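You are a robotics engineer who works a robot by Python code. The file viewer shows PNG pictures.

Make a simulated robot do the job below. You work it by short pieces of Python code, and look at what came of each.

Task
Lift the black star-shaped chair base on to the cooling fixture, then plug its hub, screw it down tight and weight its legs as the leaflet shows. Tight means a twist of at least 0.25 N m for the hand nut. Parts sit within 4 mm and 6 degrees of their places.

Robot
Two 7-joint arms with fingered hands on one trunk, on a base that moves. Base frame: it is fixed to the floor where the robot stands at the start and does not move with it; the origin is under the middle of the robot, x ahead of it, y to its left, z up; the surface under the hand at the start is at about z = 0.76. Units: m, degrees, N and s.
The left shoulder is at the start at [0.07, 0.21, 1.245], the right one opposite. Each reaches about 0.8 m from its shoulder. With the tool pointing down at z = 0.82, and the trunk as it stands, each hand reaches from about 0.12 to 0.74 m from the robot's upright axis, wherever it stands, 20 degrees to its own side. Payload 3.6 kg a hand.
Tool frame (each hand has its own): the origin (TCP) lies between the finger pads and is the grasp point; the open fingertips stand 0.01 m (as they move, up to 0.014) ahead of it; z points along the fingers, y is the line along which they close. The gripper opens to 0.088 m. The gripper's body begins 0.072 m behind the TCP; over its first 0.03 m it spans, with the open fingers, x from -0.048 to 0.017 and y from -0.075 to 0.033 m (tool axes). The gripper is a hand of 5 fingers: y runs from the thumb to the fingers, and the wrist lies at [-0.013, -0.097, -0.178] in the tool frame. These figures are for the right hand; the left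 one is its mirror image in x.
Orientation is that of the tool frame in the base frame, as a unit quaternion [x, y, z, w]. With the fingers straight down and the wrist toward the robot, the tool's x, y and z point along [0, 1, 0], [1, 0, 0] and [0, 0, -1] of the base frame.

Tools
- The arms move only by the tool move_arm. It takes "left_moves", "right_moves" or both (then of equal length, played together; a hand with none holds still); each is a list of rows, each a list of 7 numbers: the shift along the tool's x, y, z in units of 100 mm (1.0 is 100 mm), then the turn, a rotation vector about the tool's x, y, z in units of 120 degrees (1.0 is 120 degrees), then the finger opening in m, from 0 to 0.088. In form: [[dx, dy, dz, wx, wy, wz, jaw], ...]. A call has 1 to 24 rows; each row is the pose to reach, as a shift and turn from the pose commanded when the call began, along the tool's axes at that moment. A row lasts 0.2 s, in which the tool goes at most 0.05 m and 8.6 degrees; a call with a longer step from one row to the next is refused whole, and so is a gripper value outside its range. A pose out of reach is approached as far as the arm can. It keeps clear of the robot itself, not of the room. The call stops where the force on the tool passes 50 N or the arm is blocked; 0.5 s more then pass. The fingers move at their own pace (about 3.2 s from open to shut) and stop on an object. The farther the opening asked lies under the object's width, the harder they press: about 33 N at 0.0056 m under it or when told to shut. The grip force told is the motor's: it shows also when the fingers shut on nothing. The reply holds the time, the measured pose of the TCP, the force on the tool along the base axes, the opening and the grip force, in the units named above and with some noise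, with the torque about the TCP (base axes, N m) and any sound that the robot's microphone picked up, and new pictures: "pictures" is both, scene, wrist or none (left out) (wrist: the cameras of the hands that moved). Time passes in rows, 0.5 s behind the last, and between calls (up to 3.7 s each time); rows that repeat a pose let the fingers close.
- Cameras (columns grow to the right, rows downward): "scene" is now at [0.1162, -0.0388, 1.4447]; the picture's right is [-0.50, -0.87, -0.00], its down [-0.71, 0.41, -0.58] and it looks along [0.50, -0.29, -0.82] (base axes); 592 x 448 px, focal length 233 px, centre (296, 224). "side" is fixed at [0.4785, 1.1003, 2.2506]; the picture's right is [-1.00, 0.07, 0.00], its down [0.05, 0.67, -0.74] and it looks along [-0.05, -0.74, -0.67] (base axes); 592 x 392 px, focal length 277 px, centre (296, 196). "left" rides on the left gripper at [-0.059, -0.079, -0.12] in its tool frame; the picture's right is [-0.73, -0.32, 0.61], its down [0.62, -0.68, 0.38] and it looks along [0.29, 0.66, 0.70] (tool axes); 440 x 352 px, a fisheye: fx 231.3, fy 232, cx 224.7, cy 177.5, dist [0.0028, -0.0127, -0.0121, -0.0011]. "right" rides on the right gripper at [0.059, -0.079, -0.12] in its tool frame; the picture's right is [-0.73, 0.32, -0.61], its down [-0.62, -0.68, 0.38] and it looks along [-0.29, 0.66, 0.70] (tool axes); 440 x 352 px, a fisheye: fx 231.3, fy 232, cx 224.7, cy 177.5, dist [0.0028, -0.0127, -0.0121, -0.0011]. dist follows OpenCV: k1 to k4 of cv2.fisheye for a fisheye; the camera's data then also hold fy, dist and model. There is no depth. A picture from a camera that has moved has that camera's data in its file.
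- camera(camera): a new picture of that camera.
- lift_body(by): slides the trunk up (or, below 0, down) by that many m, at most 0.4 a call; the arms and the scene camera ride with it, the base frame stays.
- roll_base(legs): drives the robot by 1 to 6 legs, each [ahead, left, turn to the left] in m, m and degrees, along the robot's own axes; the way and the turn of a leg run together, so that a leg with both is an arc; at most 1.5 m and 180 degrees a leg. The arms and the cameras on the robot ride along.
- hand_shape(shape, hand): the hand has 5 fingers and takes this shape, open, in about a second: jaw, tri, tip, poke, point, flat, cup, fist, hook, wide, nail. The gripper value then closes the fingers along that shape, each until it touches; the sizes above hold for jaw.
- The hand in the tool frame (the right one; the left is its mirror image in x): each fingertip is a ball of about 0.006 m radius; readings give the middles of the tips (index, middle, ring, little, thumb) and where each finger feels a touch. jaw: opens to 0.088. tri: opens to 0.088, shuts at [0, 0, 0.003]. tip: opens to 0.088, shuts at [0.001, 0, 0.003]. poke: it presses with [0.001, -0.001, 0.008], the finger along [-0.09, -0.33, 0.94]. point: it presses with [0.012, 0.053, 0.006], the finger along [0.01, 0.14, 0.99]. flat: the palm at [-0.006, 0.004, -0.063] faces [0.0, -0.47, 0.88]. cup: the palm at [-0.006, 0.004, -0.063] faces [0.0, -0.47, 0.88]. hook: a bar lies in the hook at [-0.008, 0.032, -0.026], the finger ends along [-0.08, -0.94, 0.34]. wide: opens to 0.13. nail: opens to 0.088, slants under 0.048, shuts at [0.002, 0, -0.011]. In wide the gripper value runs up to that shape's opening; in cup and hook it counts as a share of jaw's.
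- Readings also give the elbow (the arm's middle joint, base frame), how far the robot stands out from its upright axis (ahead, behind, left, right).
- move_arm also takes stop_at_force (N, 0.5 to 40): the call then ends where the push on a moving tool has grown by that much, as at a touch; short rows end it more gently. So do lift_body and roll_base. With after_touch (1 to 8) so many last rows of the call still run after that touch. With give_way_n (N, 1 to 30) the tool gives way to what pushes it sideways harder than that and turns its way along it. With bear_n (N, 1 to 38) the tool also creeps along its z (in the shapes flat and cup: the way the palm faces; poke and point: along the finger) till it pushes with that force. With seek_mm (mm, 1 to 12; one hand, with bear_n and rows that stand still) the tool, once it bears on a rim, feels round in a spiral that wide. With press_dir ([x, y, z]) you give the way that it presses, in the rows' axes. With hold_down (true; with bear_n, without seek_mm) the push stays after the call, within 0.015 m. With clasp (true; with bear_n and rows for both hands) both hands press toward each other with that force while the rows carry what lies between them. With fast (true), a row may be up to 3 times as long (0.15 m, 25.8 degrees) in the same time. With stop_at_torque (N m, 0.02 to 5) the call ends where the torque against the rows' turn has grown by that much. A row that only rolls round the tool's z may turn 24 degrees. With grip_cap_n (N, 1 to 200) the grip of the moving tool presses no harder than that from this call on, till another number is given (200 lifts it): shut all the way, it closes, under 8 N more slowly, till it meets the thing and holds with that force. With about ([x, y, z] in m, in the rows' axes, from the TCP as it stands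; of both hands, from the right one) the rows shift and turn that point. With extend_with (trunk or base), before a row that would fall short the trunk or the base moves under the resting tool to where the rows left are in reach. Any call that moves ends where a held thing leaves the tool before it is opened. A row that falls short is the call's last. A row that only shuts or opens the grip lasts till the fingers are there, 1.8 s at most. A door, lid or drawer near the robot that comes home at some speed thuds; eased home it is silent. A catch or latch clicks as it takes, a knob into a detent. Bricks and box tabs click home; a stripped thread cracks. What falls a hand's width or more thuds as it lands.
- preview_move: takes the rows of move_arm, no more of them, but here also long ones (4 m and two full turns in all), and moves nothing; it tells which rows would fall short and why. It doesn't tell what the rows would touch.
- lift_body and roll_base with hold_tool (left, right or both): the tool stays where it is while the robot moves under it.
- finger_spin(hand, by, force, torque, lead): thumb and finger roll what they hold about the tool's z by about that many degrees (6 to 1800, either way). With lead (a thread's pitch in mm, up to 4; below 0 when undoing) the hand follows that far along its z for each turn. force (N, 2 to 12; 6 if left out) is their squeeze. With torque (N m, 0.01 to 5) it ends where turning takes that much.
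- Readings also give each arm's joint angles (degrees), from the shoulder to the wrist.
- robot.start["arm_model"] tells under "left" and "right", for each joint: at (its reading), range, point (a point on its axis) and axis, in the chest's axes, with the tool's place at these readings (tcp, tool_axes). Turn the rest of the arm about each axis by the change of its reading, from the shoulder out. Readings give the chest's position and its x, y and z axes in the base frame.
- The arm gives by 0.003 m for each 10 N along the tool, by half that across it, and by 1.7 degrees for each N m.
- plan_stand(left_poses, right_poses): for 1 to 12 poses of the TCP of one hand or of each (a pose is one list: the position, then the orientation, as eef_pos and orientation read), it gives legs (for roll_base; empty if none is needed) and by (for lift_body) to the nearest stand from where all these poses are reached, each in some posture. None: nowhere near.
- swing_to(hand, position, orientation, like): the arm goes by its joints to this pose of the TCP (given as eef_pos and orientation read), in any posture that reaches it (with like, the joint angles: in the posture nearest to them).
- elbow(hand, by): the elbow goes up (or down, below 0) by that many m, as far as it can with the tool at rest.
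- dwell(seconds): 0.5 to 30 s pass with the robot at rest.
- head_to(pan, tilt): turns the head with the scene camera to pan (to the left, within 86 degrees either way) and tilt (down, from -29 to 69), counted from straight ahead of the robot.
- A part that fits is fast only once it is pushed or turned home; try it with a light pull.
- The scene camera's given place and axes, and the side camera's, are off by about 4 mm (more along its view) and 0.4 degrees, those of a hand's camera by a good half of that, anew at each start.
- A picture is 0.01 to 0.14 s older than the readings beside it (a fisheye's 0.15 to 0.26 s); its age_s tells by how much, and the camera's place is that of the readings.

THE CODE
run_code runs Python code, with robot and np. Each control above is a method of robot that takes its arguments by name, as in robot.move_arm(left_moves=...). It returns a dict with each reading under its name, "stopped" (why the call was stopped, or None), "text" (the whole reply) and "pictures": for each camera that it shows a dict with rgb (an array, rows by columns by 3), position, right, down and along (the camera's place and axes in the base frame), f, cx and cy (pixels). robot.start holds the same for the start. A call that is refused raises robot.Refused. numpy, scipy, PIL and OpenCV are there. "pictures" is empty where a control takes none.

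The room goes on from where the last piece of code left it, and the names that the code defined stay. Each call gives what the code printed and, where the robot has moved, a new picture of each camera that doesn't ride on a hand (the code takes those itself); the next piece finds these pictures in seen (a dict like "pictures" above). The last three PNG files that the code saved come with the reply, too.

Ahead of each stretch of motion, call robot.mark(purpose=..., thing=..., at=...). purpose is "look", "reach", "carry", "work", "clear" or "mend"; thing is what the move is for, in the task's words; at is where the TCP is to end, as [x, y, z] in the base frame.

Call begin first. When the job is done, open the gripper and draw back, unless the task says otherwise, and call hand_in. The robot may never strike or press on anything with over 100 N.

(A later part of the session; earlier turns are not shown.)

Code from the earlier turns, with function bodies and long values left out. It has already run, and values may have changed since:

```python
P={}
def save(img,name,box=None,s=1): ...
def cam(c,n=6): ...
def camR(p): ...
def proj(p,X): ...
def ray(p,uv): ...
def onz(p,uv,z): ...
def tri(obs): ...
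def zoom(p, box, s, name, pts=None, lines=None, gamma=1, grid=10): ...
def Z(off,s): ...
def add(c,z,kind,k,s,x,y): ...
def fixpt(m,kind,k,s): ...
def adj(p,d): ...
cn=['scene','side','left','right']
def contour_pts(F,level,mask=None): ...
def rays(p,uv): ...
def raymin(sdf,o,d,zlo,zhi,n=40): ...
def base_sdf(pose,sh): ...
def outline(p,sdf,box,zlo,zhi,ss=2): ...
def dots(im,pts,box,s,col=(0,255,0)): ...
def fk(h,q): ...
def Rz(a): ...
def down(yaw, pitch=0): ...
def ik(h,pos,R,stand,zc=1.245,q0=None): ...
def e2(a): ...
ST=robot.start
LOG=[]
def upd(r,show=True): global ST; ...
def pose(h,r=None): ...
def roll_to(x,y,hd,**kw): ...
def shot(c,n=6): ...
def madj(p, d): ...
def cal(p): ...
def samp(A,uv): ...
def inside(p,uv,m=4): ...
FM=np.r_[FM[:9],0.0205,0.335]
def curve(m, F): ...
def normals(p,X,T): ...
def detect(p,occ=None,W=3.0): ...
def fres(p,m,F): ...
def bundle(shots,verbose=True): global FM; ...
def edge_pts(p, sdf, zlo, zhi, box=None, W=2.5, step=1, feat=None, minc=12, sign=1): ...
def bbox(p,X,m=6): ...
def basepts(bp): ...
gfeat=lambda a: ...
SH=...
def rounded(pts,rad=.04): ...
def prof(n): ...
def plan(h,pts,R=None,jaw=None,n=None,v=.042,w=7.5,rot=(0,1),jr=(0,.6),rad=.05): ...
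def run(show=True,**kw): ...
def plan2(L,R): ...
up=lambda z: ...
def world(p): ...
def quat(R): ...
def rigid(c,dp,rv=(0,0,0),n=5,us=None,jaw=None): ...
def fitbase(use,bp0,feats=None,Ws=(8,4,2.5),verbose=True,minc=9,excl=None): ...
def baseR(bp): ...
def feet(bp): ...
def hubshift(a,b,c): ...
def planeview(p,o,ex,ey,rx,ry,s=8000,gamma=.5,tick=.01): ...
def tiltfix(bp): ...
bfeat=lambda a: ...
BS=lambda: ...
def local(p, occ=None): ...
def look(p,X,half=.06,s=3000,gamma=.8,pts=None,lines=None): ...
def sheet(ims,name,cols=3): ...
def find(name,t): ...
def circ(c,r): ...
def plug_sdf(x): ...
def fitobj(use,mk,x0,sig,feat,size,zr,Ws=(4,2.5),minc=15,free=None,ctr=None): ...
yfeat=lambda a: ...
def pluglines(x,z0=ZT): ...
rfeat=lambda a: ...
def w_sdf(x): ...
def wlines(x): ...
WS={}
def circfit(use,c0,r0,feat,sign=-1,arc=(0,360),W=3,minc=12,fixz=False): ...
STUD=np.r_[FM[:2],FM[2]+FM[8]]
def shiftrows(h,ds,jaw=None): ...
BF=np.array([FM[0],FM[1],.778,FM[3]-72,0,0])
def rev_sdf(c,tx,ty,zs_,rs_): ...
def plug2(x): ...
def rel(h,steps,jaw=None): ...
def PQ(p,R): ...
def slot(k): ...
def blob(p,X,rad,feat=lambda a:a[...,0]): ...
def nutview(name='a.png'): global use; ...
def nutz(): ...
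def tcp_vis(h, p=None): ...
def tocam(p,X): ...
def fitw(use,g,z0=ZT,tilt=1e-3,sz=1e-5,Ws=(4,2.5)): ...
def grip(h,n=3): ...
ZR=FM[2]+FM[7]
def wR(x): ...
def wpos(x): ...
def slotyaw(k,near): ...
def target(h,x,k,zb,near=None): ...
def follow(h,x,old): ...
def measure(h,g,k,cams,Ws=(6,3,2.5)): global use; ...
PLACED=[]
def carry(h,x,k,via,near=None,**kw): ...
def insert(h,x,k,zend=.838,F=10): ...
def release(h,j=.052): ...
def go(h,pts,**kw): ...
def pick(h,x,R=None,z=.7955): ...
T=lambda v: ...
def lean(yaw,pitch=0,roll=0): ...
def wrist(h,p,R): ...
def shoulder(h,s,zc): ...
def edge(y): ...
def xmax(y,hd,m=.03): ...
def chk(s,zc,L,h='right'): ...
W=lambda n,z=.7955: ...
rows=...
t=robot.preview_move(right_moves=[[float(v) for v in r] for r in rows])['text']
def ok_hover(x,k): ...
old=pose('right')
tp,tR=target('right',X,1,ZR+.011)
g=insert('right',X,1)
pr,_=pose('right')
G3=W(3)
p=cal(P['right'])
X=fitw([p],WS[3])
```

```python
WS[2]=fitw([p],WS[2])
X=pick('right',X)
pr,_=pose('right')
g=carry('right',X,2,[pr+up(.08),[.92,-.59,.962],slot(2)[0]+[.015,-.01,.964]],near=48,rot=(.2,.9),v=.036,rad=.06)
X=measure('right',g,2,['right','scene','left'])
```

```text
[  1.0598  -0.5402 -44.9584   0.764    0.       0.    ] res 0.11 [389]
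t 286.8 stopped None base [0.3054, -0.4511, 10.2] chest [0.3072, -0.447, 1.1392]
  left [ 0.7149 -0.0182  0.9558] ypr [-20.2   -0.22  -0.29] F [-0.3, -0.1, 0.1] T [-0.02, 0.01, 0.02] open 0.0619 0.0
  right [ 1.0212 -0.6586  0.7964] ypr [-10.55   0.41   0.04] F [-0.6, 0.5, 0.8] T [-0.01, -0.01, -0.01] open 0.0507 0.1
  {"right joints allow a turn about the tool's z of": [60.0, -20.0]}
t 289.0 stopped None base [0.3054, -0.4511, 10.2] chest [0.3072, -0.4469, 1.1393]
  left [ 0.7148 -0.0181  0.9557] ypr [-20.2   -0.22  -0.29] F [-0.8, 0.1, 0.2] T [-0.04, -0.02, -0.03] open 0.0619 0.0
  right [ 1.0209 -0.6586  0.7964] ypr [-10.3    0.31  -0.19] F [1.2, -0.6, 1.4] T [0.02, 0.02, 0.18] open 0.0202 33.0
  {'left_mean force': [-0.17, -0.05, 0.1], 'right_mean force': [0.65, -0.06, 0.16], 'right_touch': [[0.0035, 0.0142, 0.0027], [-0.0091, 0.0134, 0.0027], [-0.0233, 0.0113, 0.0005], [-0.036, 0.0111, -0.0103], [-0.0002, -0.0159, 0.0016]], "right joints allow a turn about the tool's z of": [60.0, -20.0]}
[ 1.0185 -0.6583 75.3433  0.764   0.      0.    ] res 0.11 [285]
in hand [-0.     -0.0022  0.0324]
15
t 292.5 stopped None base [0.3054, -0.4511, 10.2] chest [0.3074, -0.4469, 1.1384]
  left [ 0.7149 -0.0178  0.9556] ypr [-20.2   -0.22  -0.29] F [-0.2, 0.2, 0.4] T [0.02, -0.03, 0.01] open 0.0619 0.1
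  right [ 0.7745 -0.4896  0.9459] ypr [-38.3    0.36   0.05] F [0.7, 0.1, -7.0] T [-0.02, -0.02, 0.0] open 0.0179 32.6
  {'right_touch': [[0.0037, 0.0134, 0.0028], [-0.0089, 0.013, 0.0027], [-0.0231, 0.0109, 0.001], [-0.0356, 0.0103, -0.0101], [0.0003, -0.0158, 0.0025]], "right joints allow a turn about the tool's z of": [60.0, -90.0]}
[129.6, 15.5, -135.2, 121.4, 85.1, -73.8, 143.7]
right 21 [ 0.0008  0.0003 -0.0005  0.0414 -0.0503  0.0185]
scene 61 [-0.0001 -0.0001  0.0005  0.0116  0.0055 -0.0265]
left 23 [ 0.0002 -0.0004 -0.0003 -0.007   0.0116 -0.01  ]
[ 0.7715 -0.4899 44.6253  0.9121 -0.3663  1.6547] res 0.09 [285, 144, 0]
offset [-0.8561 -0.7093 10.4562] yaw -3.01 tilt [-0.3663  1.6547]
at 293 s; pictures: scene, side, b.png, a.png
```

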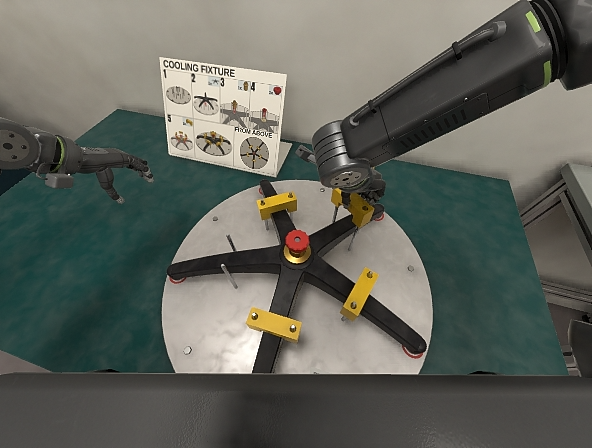

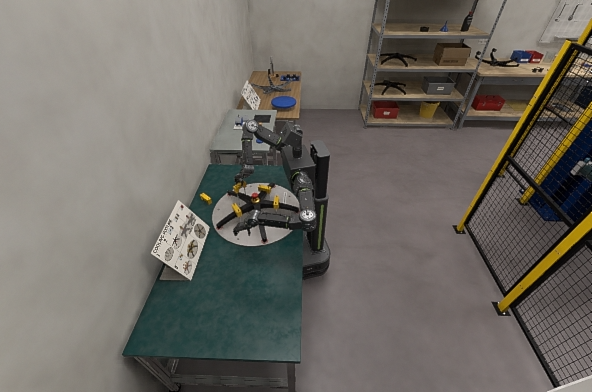

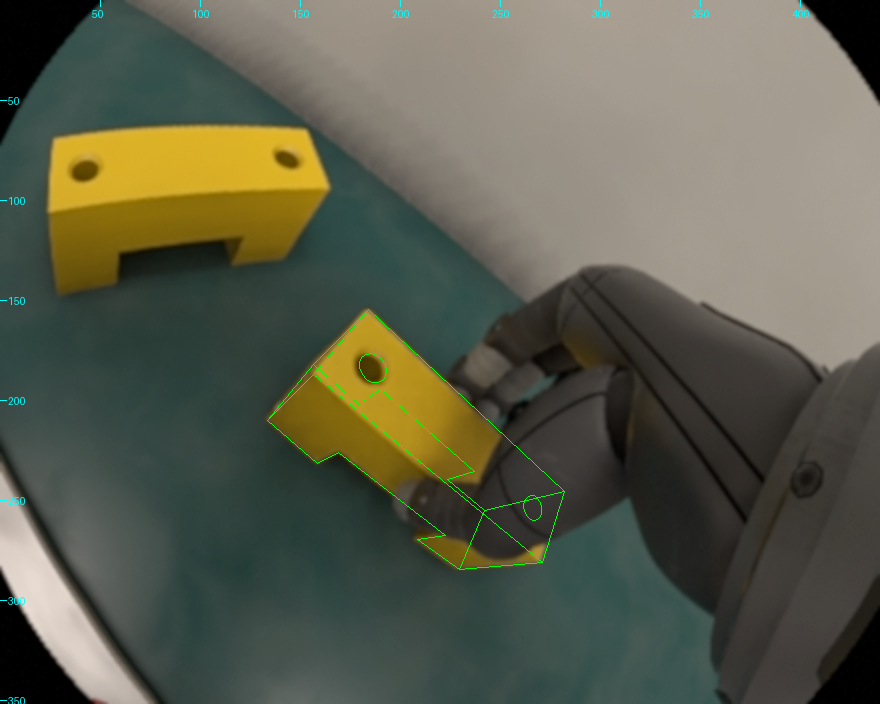

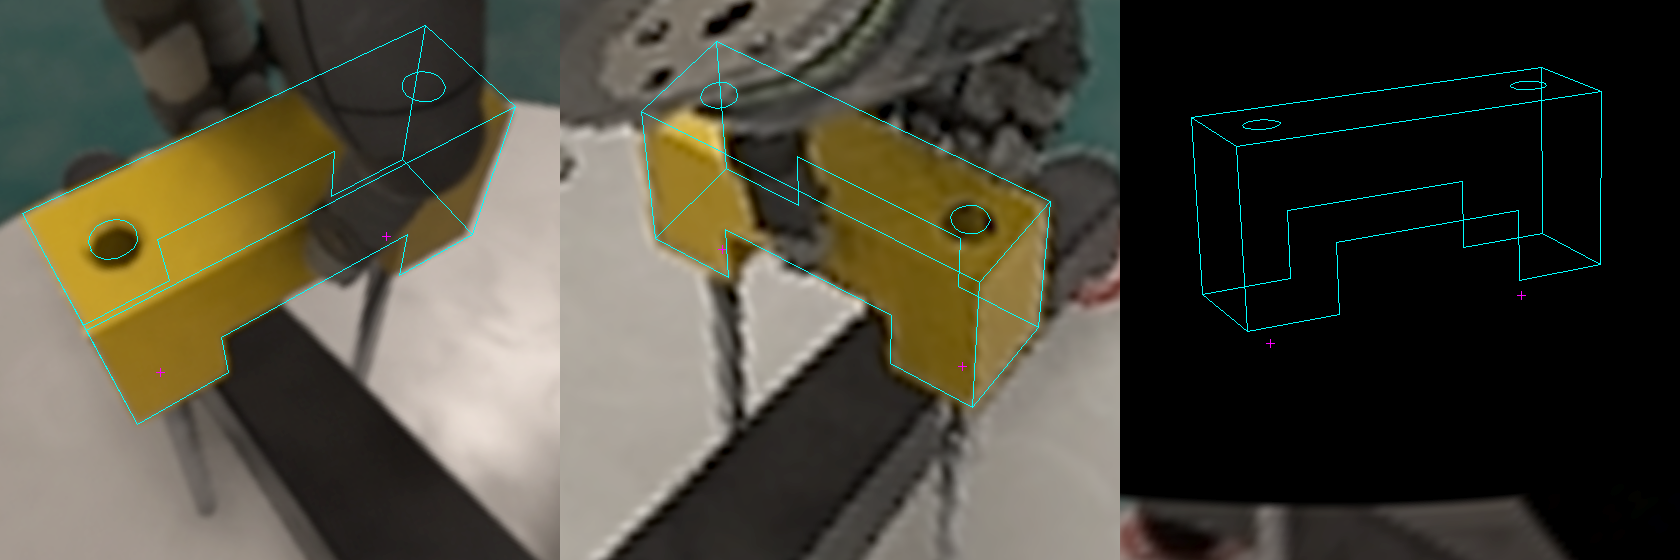

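```python
assert ok_hover(X,2)
g=insert('right',X,2)
X=measure('right',g,2,['right','scene'])
```

```text
t 296.8 stopped stopped in row 11 (right hand): the force on the tool changed by as much as was asked; the commanded pose now lies on the row's line, as far along as the tool got base [0.3053, -0.4511, 10.2] chest [0.3072, -0.447, 1.1379]
  left [ 0.7159 -0.0172  0.9548] ypr [-20.2   -0.22  -0.29] F [-0.7, 0.4, -0.2] T [-0.01, 0.0, -0.01] open 0.0619 0.1
  right [ 0.7747 -0.4883  0.8785] ypr [-35.49  -0.43   1.33] F [0.9, -0.4, -2.5] T [0.0, 0.01, -0.05] open 0.0182 32.7
  {'right_touch': [[0.0043, 0.015, 0.0032], [-0.0091, 0.0128, 0.0031], [-0.0229, 0.0122, 0.0008], [-0.0367, 0.0105, -0.0095], [-0.0012, -0.0163, 0.002]], "right joints allow a turn about the tool's z of": [60.0, -90.0], 'stopped in row 11 (right hand)': "the force on the tool changed by as much as was asked; the commanded pose now lies on the row's line, as far along as the tool got"}
right 21 [-0.0003  0.0004 -0.0002  0.0541  0.0419 -0.0076]
scene 53 [-0.0002 -0.0001  0.0005  0.0148  0.0116 -0.031 ]
[ 0.7721 -0.4895 47.428   0.8449  0.1935  0.0627] res 0.08 [269, 81]
offset [ -0.3004  -0.3388 -56.7676] yaw -0.2 tilt [0.1935 0.0627]
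at 297 s; pictures: scene, side, a.png
```

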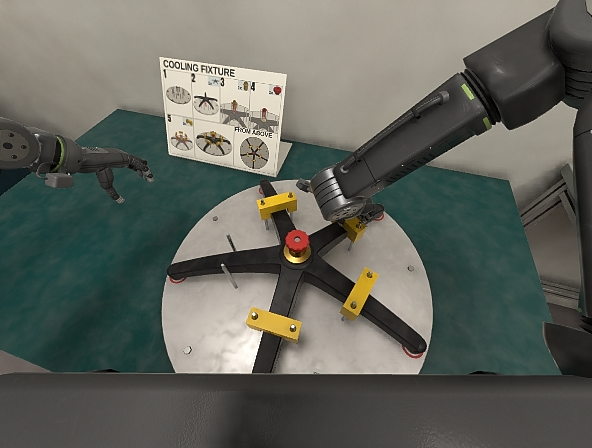

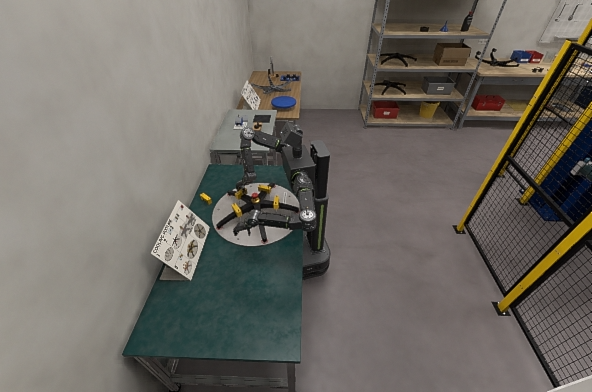

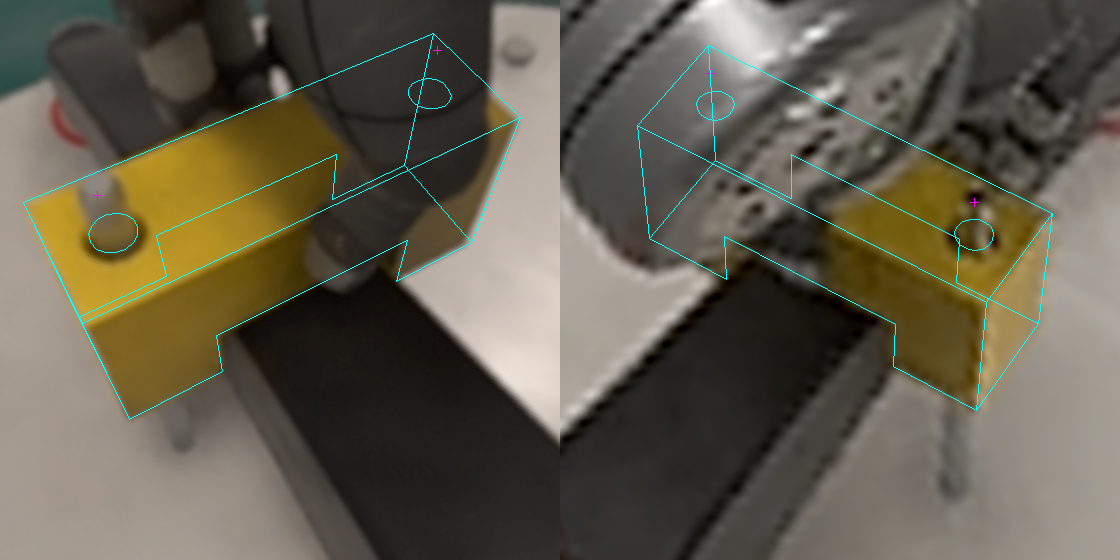

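```python
PLACED.append(X); pr,_=pose('right')
G2=W(2); R2=lean(WS[2][2]+90+4,4,-13)
print(np.linalg.norm(wrist('right',G2,R2)-shoulder('right',ST['robot x, y, heading'],ST['chest position'][2])))
t=robot.preview_move(right_moves=plan('right',[pr+up(.085),G2+[-.06,.01,.14],G2+up(.05),G2-up(.003)],R=R2,rot=(.13,.85),rad=.045))['text']; print(t); assert 'fall short' not in t
release('right')
robot.mark(purpose='reach',thing='leg weight',at=G2.tolist())
go('right',[pr+up(.085),G2+[-.06,.01,.14],G2+up(.05)],R=R2,rot=(.15,.95),rad=.045,w=8.2)
P['right']=shot('right'); p=cal(P['right'])
X=fitw([p],WS[2])
zoom(p,(0,0,440,352),2,'a.png',grid=50,gamma=.8,lines=wlines(X))
print(ST['right_elbow'])
```

```text
0.5834409976505398
every row is in reach
right fingertips at the last pose, as now bent (base frame): [[1.068, -0.526, 0.79], [1.077, -0.535, 0.793], [1.086, -0.544, 0.799], [1.092, -0.554, 0.812], [1.048, -0.556, 0.79]]
t 301.0 stopped None base [0.3054, -0.4511, 10.2] chest [0.3069, -0.4465, 1.1381]
  left [ 0.7157 -0.0173  0.9551] ypr [-20.2   -0.22  -0.29] F [0.3, -0.4, -0.3] T [0.03, -0.02, -0.03] open 0.0619 0.1
  right [ 0.7747 -0.4886  0.8787] ypr [-35.34  -0.43   1.33] F [0.5, 0.4, 0.9] T [-0.01, 0.02, -0.01] open 0.0532 0.0
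  {'left_mean force': [-0.12, -0.03, -0.03], 'right_mean force': [0.25, -0.31, -1.17], "right joints allow a turn about the tool's z of": [60.0, -90.0]}
15
t 304.5 stopped None base [0.3054, -0.4511, 10.2] chest [0.3084, -0.4471, 1.1378]
  left [ 0.7158 -0.0175  0.9552] ypr [-20.2   -0.22  -0.29] F [-0.6, -0.7, -0.3] T [-0.05, 0.0, -0.02] open 0.0619 0.1
  right [ 1.0598 -0.541   0.8465] ypr [ 48.9   -3.85 -13.17] F [0.0, -0.1, -0.3] T [0.06, 0.01, 0.03] open 0.0532 0.0
  {"right joints allow a turn about the tool's z of": [0.0, -20.0]}
[84.5, 28.5, -107.2, 48.8, 104.8, -29.3, -27.1]
[  1.0578  -0.5404 -45.2664   0.764    0.       0.    ] res 0.1 [349]
[0.7076, -0.7157, 1.0997]
at 305 s; pictures: scene, side, a.png
```

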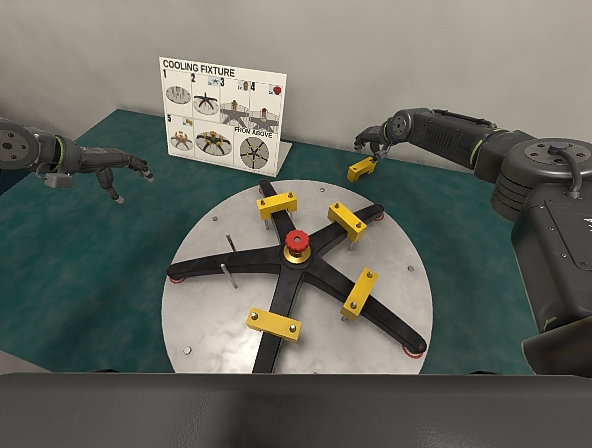

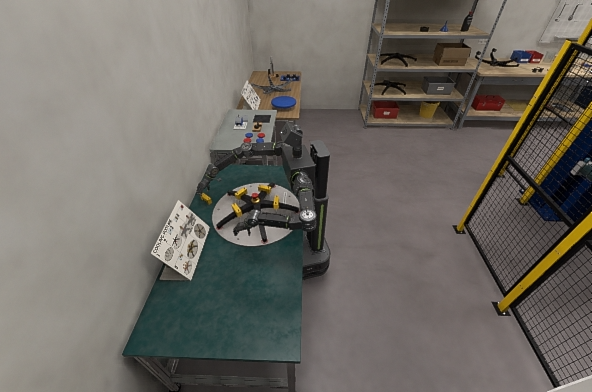

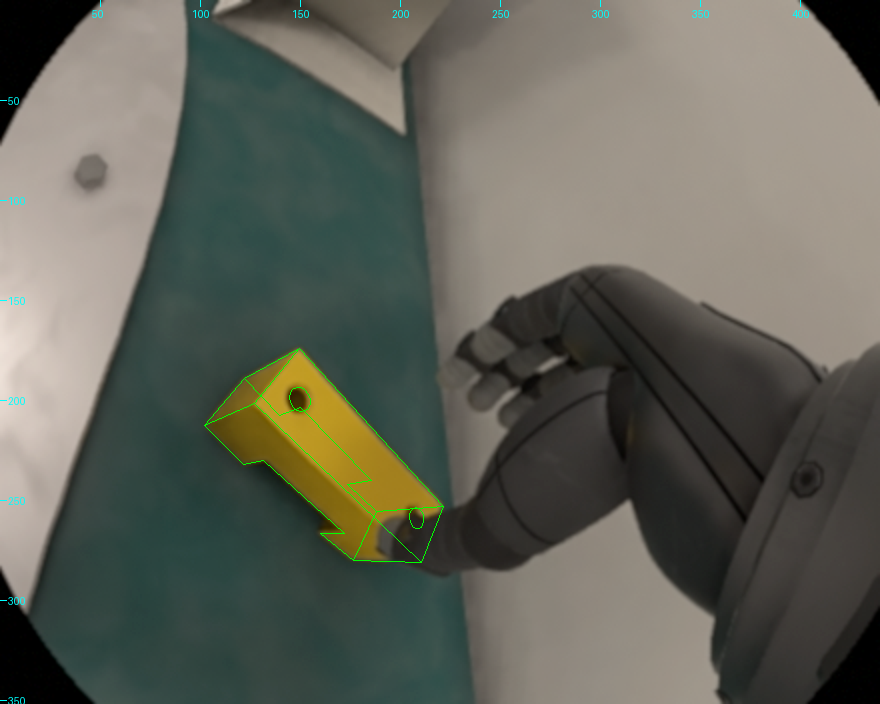

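```python
X=pick('right',X,z=.796)
pr,_=pose('right')
g=carry('right',X,0,[pr+up(.08),[.95,-.45,.985],slot(0)[0]+[.025,-.01,.978]],near=11,rot=(.15,.9),v=.04,rad=.06)
X=measure('right',g,0,['right','scene','left']); print(ST['right_elbow'])
```

```text
t 306.7 stopped None base [0.3054, -0.4511, 10.2] chest [0.3083, -0.4471, 1.1378]
  left [ 0.7158 -0.0175  0.9552] ypr [-20.2   -0.22  -0.29] F [0.2, -0.3, 0.2] T [0.0, 0.0, -0.01] open 0.0619 0.0
  right [ 1.0568 -0.5396  0.7948] ypr [ 48.81  -3.94 -13.38] F [0.6, 0.1, 1.2] T [-0.02, 0.01, 0.0] open 0.0532 0.0
  {"right joints allow a turn about the tool's z of": [0.0, 0.0]}
t 308.8 stopped None base [0.3054, -0.4511, 10.2] chest [0.3087, -0.4469, 1.1378]
  left [ 0.716  -0.0174  0.9551] ypr [-20.2   -0.22  -0.29] F [0.3, -0.4, 1.5] T [-0.04, -0.02, -0.02] open 0.0619 0.0
  right [ 1.057  -0.5395  0.7948] ypr [ 48.91  -3.82 -13.42] F [2.2, 0.6, -0.2] T [-0.05, 0.05, 0.06] open 0.0196 32.8
  {'left_mean force': [-0.15, 0.06, 0.04], 'right_mean force': [0.95, 0.53, 0.01], 'right_touch': [[0.0049, 0.0169, 0.0034], [-0.0082, 0.0169, 0.0037], [-0.023, 0.0157, 0.0001], None, [0.0011, -0.0132, 0.0026]], "right joints allow a turn about the tool's z of": [0.0, 0.0]}
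[  1.0579  -0.5401 -44.2044   0.764    0.       0.    ] res 0.09 [275]
in hand [ 0.0061 -0.0019  0.0301]
20
t 314.0 stopped None base [0.3054, -0.4511, 10.2] chest [0.3079, -0.4452, 1.137]
  left [ 0.716  -0.0171  0.9549] ypr [-20.2   -0.22  -0.29] F [0.5, -0.3, 0.4] T [-0.02, 0.02, -0.02] open 0.0619 0.0
  right [ 0.6295 -0.2446  0.9444] ypr [105.09  -4.14 -13.54] F [-0.2, -0.8, -7.8] T [0.0, 0.02, 0.01] open 0.0174 33.1
  {'right_touch': [[0.003, 0.0158, 0.004], [-0.0089, 0.0154, 0.0031], [-0.0233, 0.0135, 0.0006], None, [-0.0008, -0.0136, 0.0029]], "right joints allow a turn about the tool's z of": [90.0, -10.0]}
[105.7, 11.3, -108.2, 118.3, 66.1, -33.1, 24.6]
right 22 [ 0.0017  0.0002  0.0012  0.0931 -0.0953 -0.0288]
scene 39 [-0.0003 -0.      0.0004 -0.0038  0.0186  0.0045]
left 21 [-0.0002 -0.0003 -0.     -0.0057  0.0109 -0.0258]
[ 0.6316 -0.243  11.8118  0.9132 -0.1473 -0.8921] res 0.22 [275, 97, 108]
offset [ 0.4021 -2.0411 11.5844] yaw 0.18 tilt [-0.1473 -0.8921]
[0.7062, -0.6208, 1.2134]
at 314 s; pictures: scene, side, b.png, a.png
```

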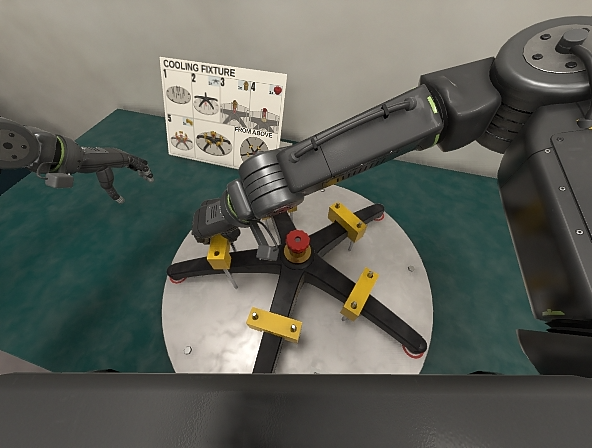

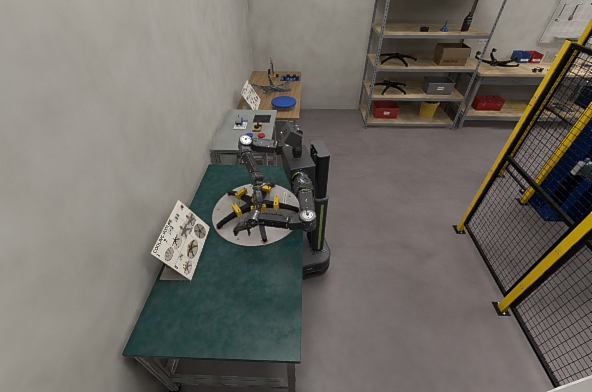

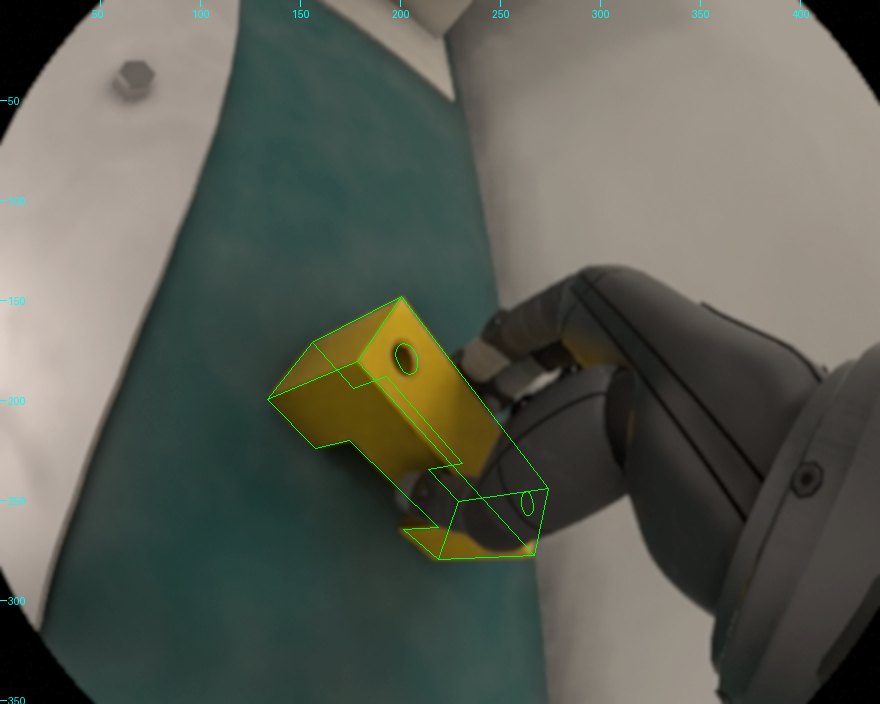

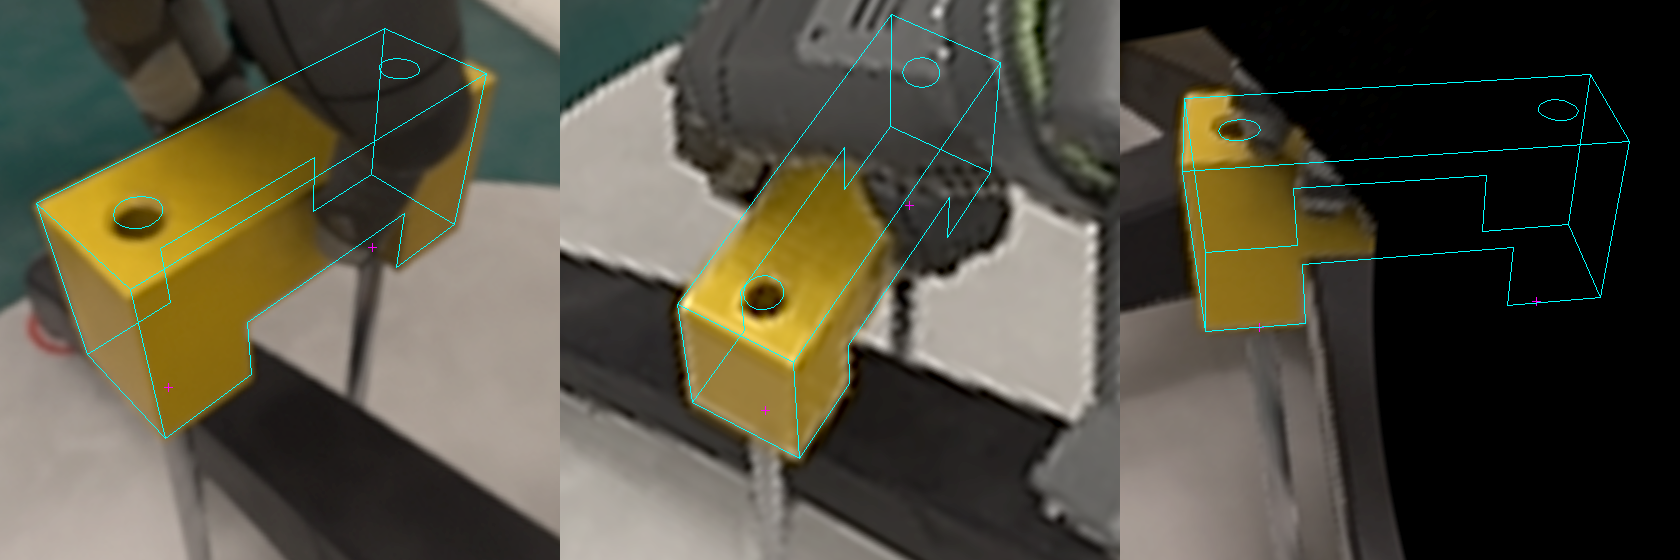

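```python
assert ok_hover(X,0)
g=insert('right',X,0)
X=measure('right',g,0,['right','scene','left'])
```

```text
t 318.4 stopped stopped in row 11 (right hand): the force on the tool changed by as much as was asked; the commanded pose now lies on the row's line, as far along as the tool got base [0.3054, -0.4511, 10.2] chest [0.3076, -0.4451, 1.1368]
  left [ 0.7159 -0.0171  0.9548] ypr [-20.2   -0.22  -0.29] F [0.1, 0.2, -0.9] T [-0.02, -0.02, -0.02] open 0.0619 0.1
  right [ 0.6301 -0.2431  0.8766] ypr [104.48  -4.44 -12.61] F [-0.4, 1.8, -5.5] T [-0.02, 0.01, 0.0] open 0.0175 32.8
  {'right_touch': [[0.0053, 0.0151, 0.0035], [-0.0095, 0.0152, 0.0035], [-0.0241, 0.016, 0.0002], None, [-0.0007, -0.0139, 0.0032]], "right joints allow a turn about the tool's z of": [50.0, -10.0], 'stopped in row 11 (right hand)': "the force on the tool changed by as much as was asked; the commanded pose now lies on the row's line, as far along as the tool got"}
right 17 [ 0.0002  0.0002  0.0004  0.0337 -0.0425  0.0064]
scene 45 [-0.0003 -0.0001  0.0004 -0.0028  0.015  -0.0019]
left 19 [-0.0003 -0.0002 -0.0002 -0.0029  0.0317 -0.0217]
[ 0.6307 -0.2416 12.271   0.8447 -0.3426  1.1552] res 0.11 [263, 79, 105]
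offset [ -0.541   -0.5868 -56.9533] yaw 0.64 tilt [-0.3426  1.1552]
at 318 s; pictures: scene, side, a.png
```

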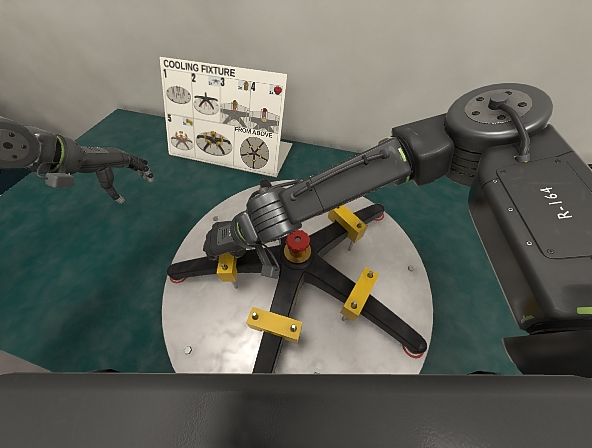

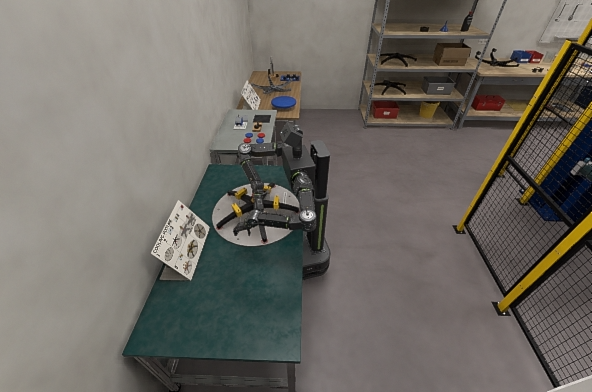

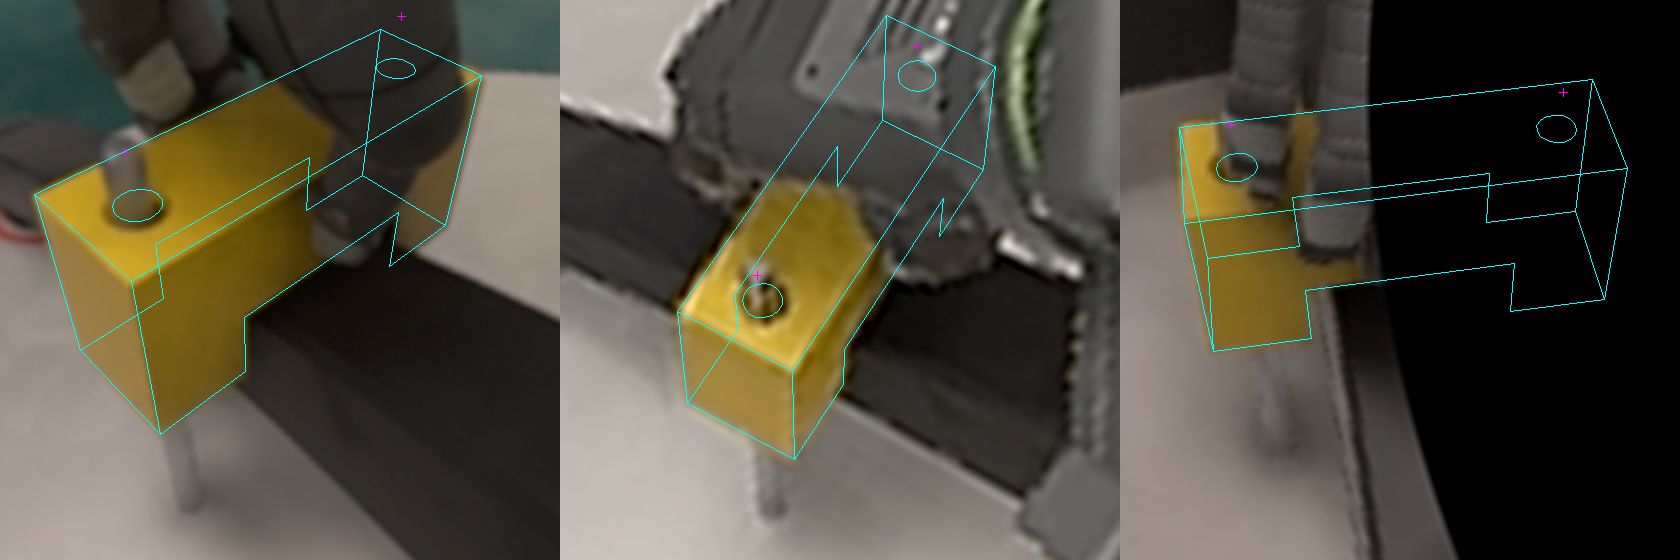

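```python
PLACED.append(X); pr,_=pose('right')
release('right',.044)
END=np.array([.76,-.68,1.05])
robot.mark(purpose='clear',thing='leg weight',at=END.tolist())
go('right',[pr+up(.14),END],R=down(75),jaw=.088,jr=(.04,1),rot=(.2,1),rad=.06)
for c in cn: P[c]=shot(c)
fb=base_sdf(BF,SH); fs=[w_sdf(w) for w in PLACED]
occ=lambda Q: np.minimum.reduce([fb(Q)]+[f(Q) for f in fs])
use=[local(P[c],occ) for c in ['scene','right','left']]
for w,k in zip(PLACED,[3,4,1,2,0]):
    x=fitw(use,w,z0=.8445,tilt=3,sz=.005,Ws=(3,2.5)); print(k,(wpos(x)-slot(k)[0])*1000,round(x[2]-slotyaw(k,x[2]),1))
B8,E=fitbase(use,BF,Ws=(2.5,),feats=bfeat); print(B8[:4]-[*FM[:3],FM[3]-72])
zoom(use[0],(150,160,445,385),4.5,'a.png',grid=None,gamma=.8)
zoom(use[1],(0,0,440,352),2.5,'b.png',grid=None,gamma=.8)
zoom(use[2],(220,0,440,200),5,'c.png',grid=None,gamma=.8)
```

```text
t 320.0 stopped None base [0.3054, -0.4511, 10.2] chest [0.3074, -0.4455, 1.1369]
  left [ 0.7157 -0.0173  0.9551] ypr [-20.2   -0.22  -0.29] F [0.2, -0.1, 0.5] T [0.02, -0.02, 0.02] open 0.0619 0.1
  right [ 0.63   -0.2435  0.8745] ypr [104.49  -4.42 -12.72] F [-0.1, -0.2, 0.1] T [-0.02, 0.0, 0.01] open 0.0446 0.0
  {'left_mean force': [0.03, -0.16, 0.01], 'right_mean force': [-0.44, 1.08, -0.39], "right joints allow a turn about the tool's z of": [50.0, -10.0]}
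16
t 324.5 stopped None base [0.3054, -0.4511, 10.2] chest [0.3055, -0.4473, 1.1371]
  left [ 0.7152 -0.0182  0.9555] ypr [-20.2   -0.22  -0.29] F [-0.2, -0.4, 0.4] T [0.02, -0.03, 0.0] open 0.0619 0.0
  right [ 0.7599 -0.6794  1.0489] ypr [75.41  0.26  0.2 ] F [-0.3, -0.1, 0.2] T [0.01, 0.03, 0.03] open 0.087 0.1
  {"right joints allow a turn about the tool's z of": [70.0, -20.0]}
[117.5, 85.3, -101.9, 114.3, 120.0, -73.0, -36.4]
scene 59 [-0.0003 -0.0002  0.0007  0.0089  0.0049 -0.016 ]
right 19 [ 0.0005 -0.0003  0.0005  0.0228 -0.0253 -0.0446]
left 20 [-0.0005 -0.0005 -0.0002 -0.0414  0.0401 -0.0406]
[  0.5989  -0.5254 -24.6201   0.8449  -0.0377   0.2225] res 0.14 [185, 240, 0]
3 [ -0.6973  -0.6823 844.8535] -0.3
[ 0.5139 -0.371  83.6689  0.8448  0.4959 -3.2754] res 0.19 [186, 170, 0]
4 [  1.6211   0.356  844.7548] 0.0
[  0.7932  -0.3132 119.7297   0.8439  -0.0736   0.2502] res 0.16 [146, 163, 186]
1 [  1.2435   0.5807 843.9198] 0.1
[ 0.7723 -0.4899 47.6477  0.8449 -0.6961  0.1623] res 0.18 [168, 206, 30]
2 [ -0.138   -0.7041 844.9141] 0.0
[ 0.6309 -0.2405 12.0612  0.8452 -0.4165  0.8524] res 0.12 [146, 140, 121]
0 [ -0.3396   0.5119 845.22  ] 0.4
[ 0.6606 -0.3869  0.7784 29.868   0.3952  0.1094] 0.17 [521, 526, 269]
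[-0.0009  0.0011  0.0025  0.2354]
at 324 s; pictures: scene, side, a.png, b.png, c.png
```

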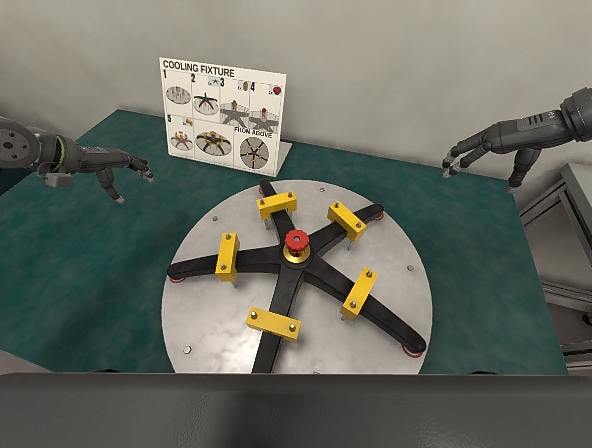

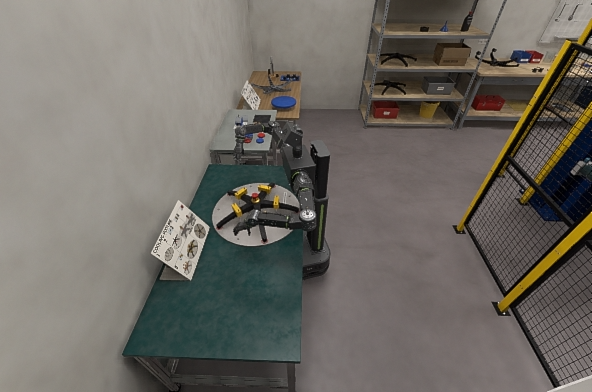

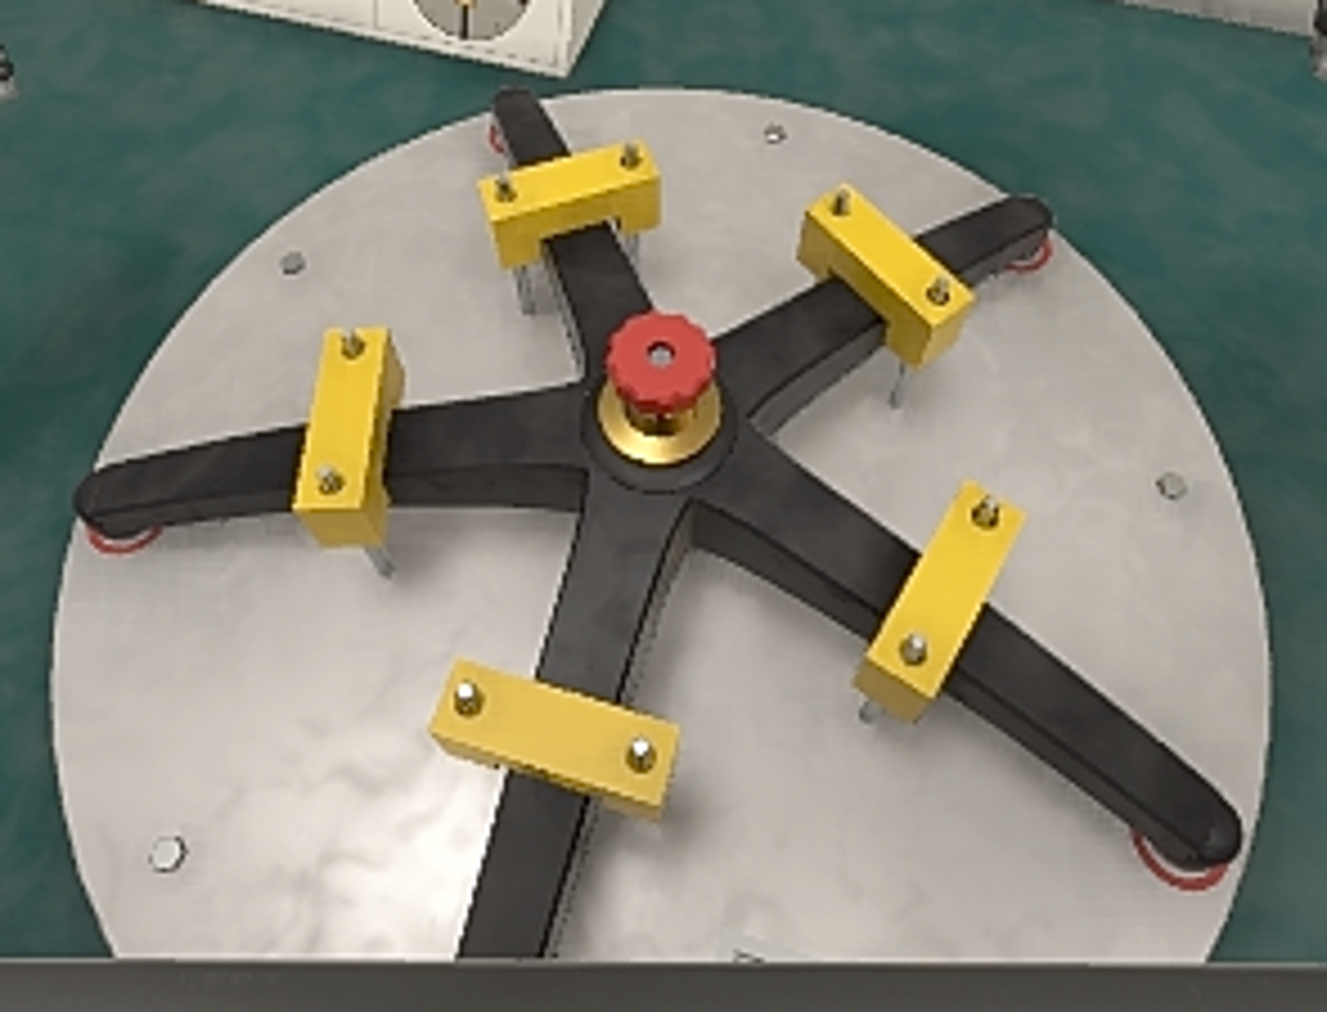

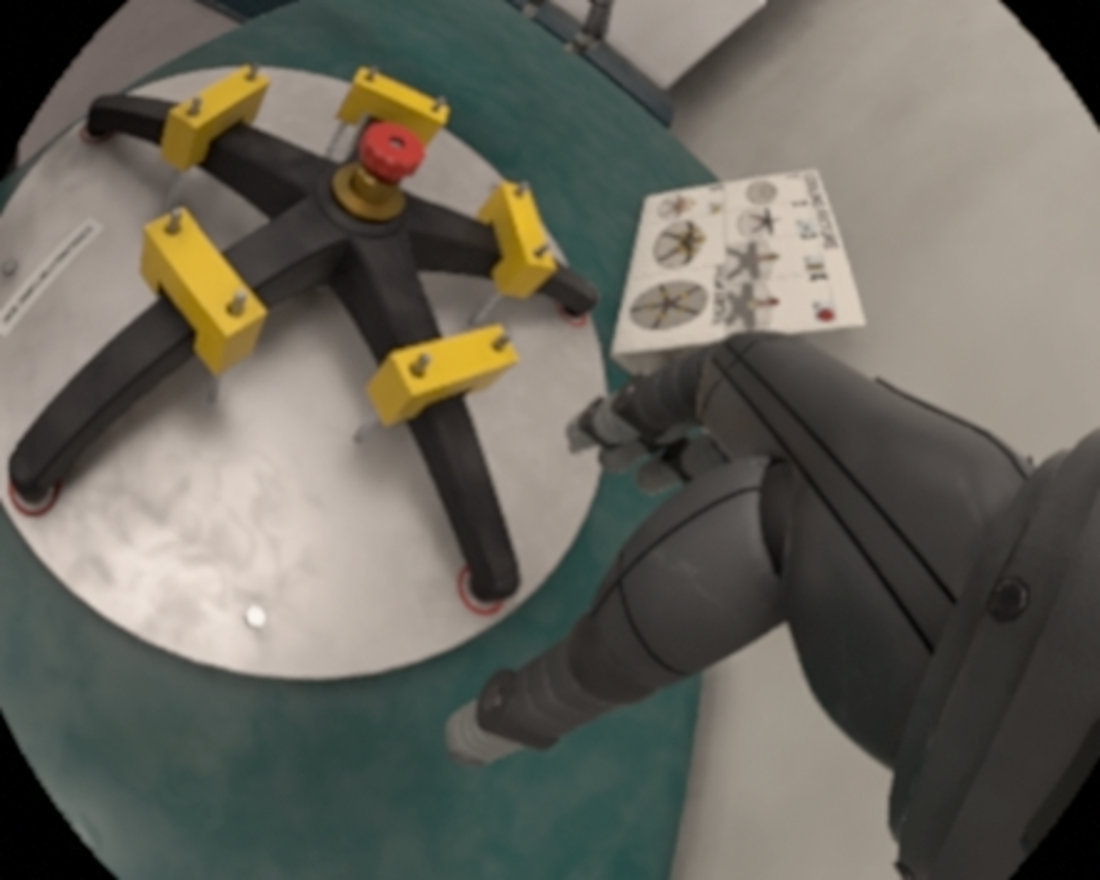

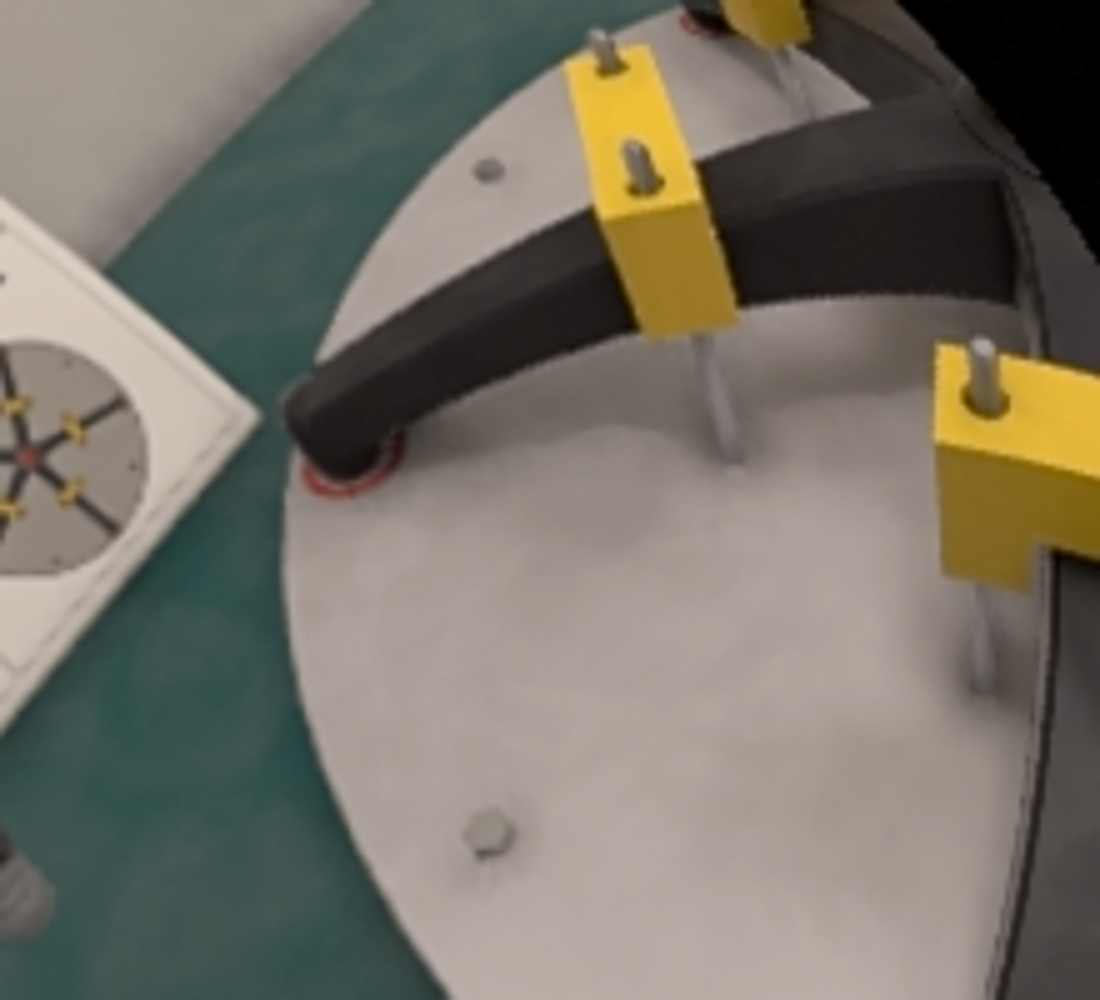

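```python
def lobes(p):
    p=cal(p); A=rfeat(p['rgb'].astype(float)); o=p['position']; az=np.degrees(np.arctan2(*(STUD-o)[1::-1])); an=az+np.arange(-72,72,3.); rr=np.arange(.016,.03,.0001); out=[]
    for a in an:
        v=samp(A,proj(p,np.r_[STUD[:2],.933]+rr[:,None]*e2(a))); out.append(rr[np.argmax(v<(v[:10].mean()+v[-10:].mean())/2)])
    t=np.radians(an); M=np.c_[t*0+1,np.cos(t),np.sin(t),np.cos(2*t),np.sin(2*t),np.cos(12*t),np.sin(12*t)]; c=np.linalg.lstsq(M,out,rcond=None)[0]
    return round(np.degrees(np.arctan2(c[6],c[5]))/12%30,1),round(np.hypot(c[5],c[6])*1000,2)
for k in [('scene',199.8),('scene',207.9),('right',207.9),('scene',212.0),('scene',260.5),('scene',304.5),('scene',324.5)]: print(k,lobes(find(*k)))
print([ (l['clock'],k,l[k]) for l in LOG for k in l if 'sound' in k or 'heard' in k])
sheet([planeview(cal(find(*k)),np.r_[STUD[:2],.933],np.array([0,-1.,0]),np.array([-1.,0,0]),(-.035,.035),(-.035,.035),s=6000,gamma=.8,tick=None) for k in [('right',199.8),('right',207.9),('scene',324.5)]],'a.png')
```

```text
('scene', 199.8) (np.float64(0.3), np.float64(0.11))
('scene', 207.9) (np.float64(23.0), np.float64(0.06))
('right', 207.9) (np.float64(25.3), np.float64(0.21))
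Traceback (most recent call last):
  File "code71", line 8, in <module>
    for k in [('scene',199.8),('scene',207.9),('right',207.9),('scene',212.0),('scene',260.5),('scene',304.5),('scene',324.5)]: print(k,lobes(find(*k)))
                                                                                                                                              ~~~~^^^^
  File "code28", line 16, in find
    def find(name,t): return [p for p in SHOTS if p['name']==name and abs(p['st']['clock']-t)<.05][-1]
                             ~~~~~~~~~~~~~~~~~~~~~~~~~~~~~~~~~~~~~~~~~~~~~~~~~~~~~~~~~~~~~~~~~~~~~^^^^
IndexError: list index out of range
at 324 s; pictures: none, as the robot has not moved
```

```python
print([ (l['clock'],k,l[k]) for l in LOG for k in l if 'sound' in k or 'heard' in k], [l['clock'] for l in LOG if any(w in l['text'] for w in('crack','thud','click'))])
sheet([planeview(cal(find(*k)),np.r_[STUD[:2],.934],np.array([0,-1.,0]),np.array([-1.,0,0]),(-.035,.035),(-.035,.035),s=6000,gamma=.8) for k in [('right',199.8),('right',203.1),('right',207.9),('scene',256.8),('scene',324.5),('right',324.5)]],'a.png')
```

```text
[] []
at 324 s; pictures: a.png
```

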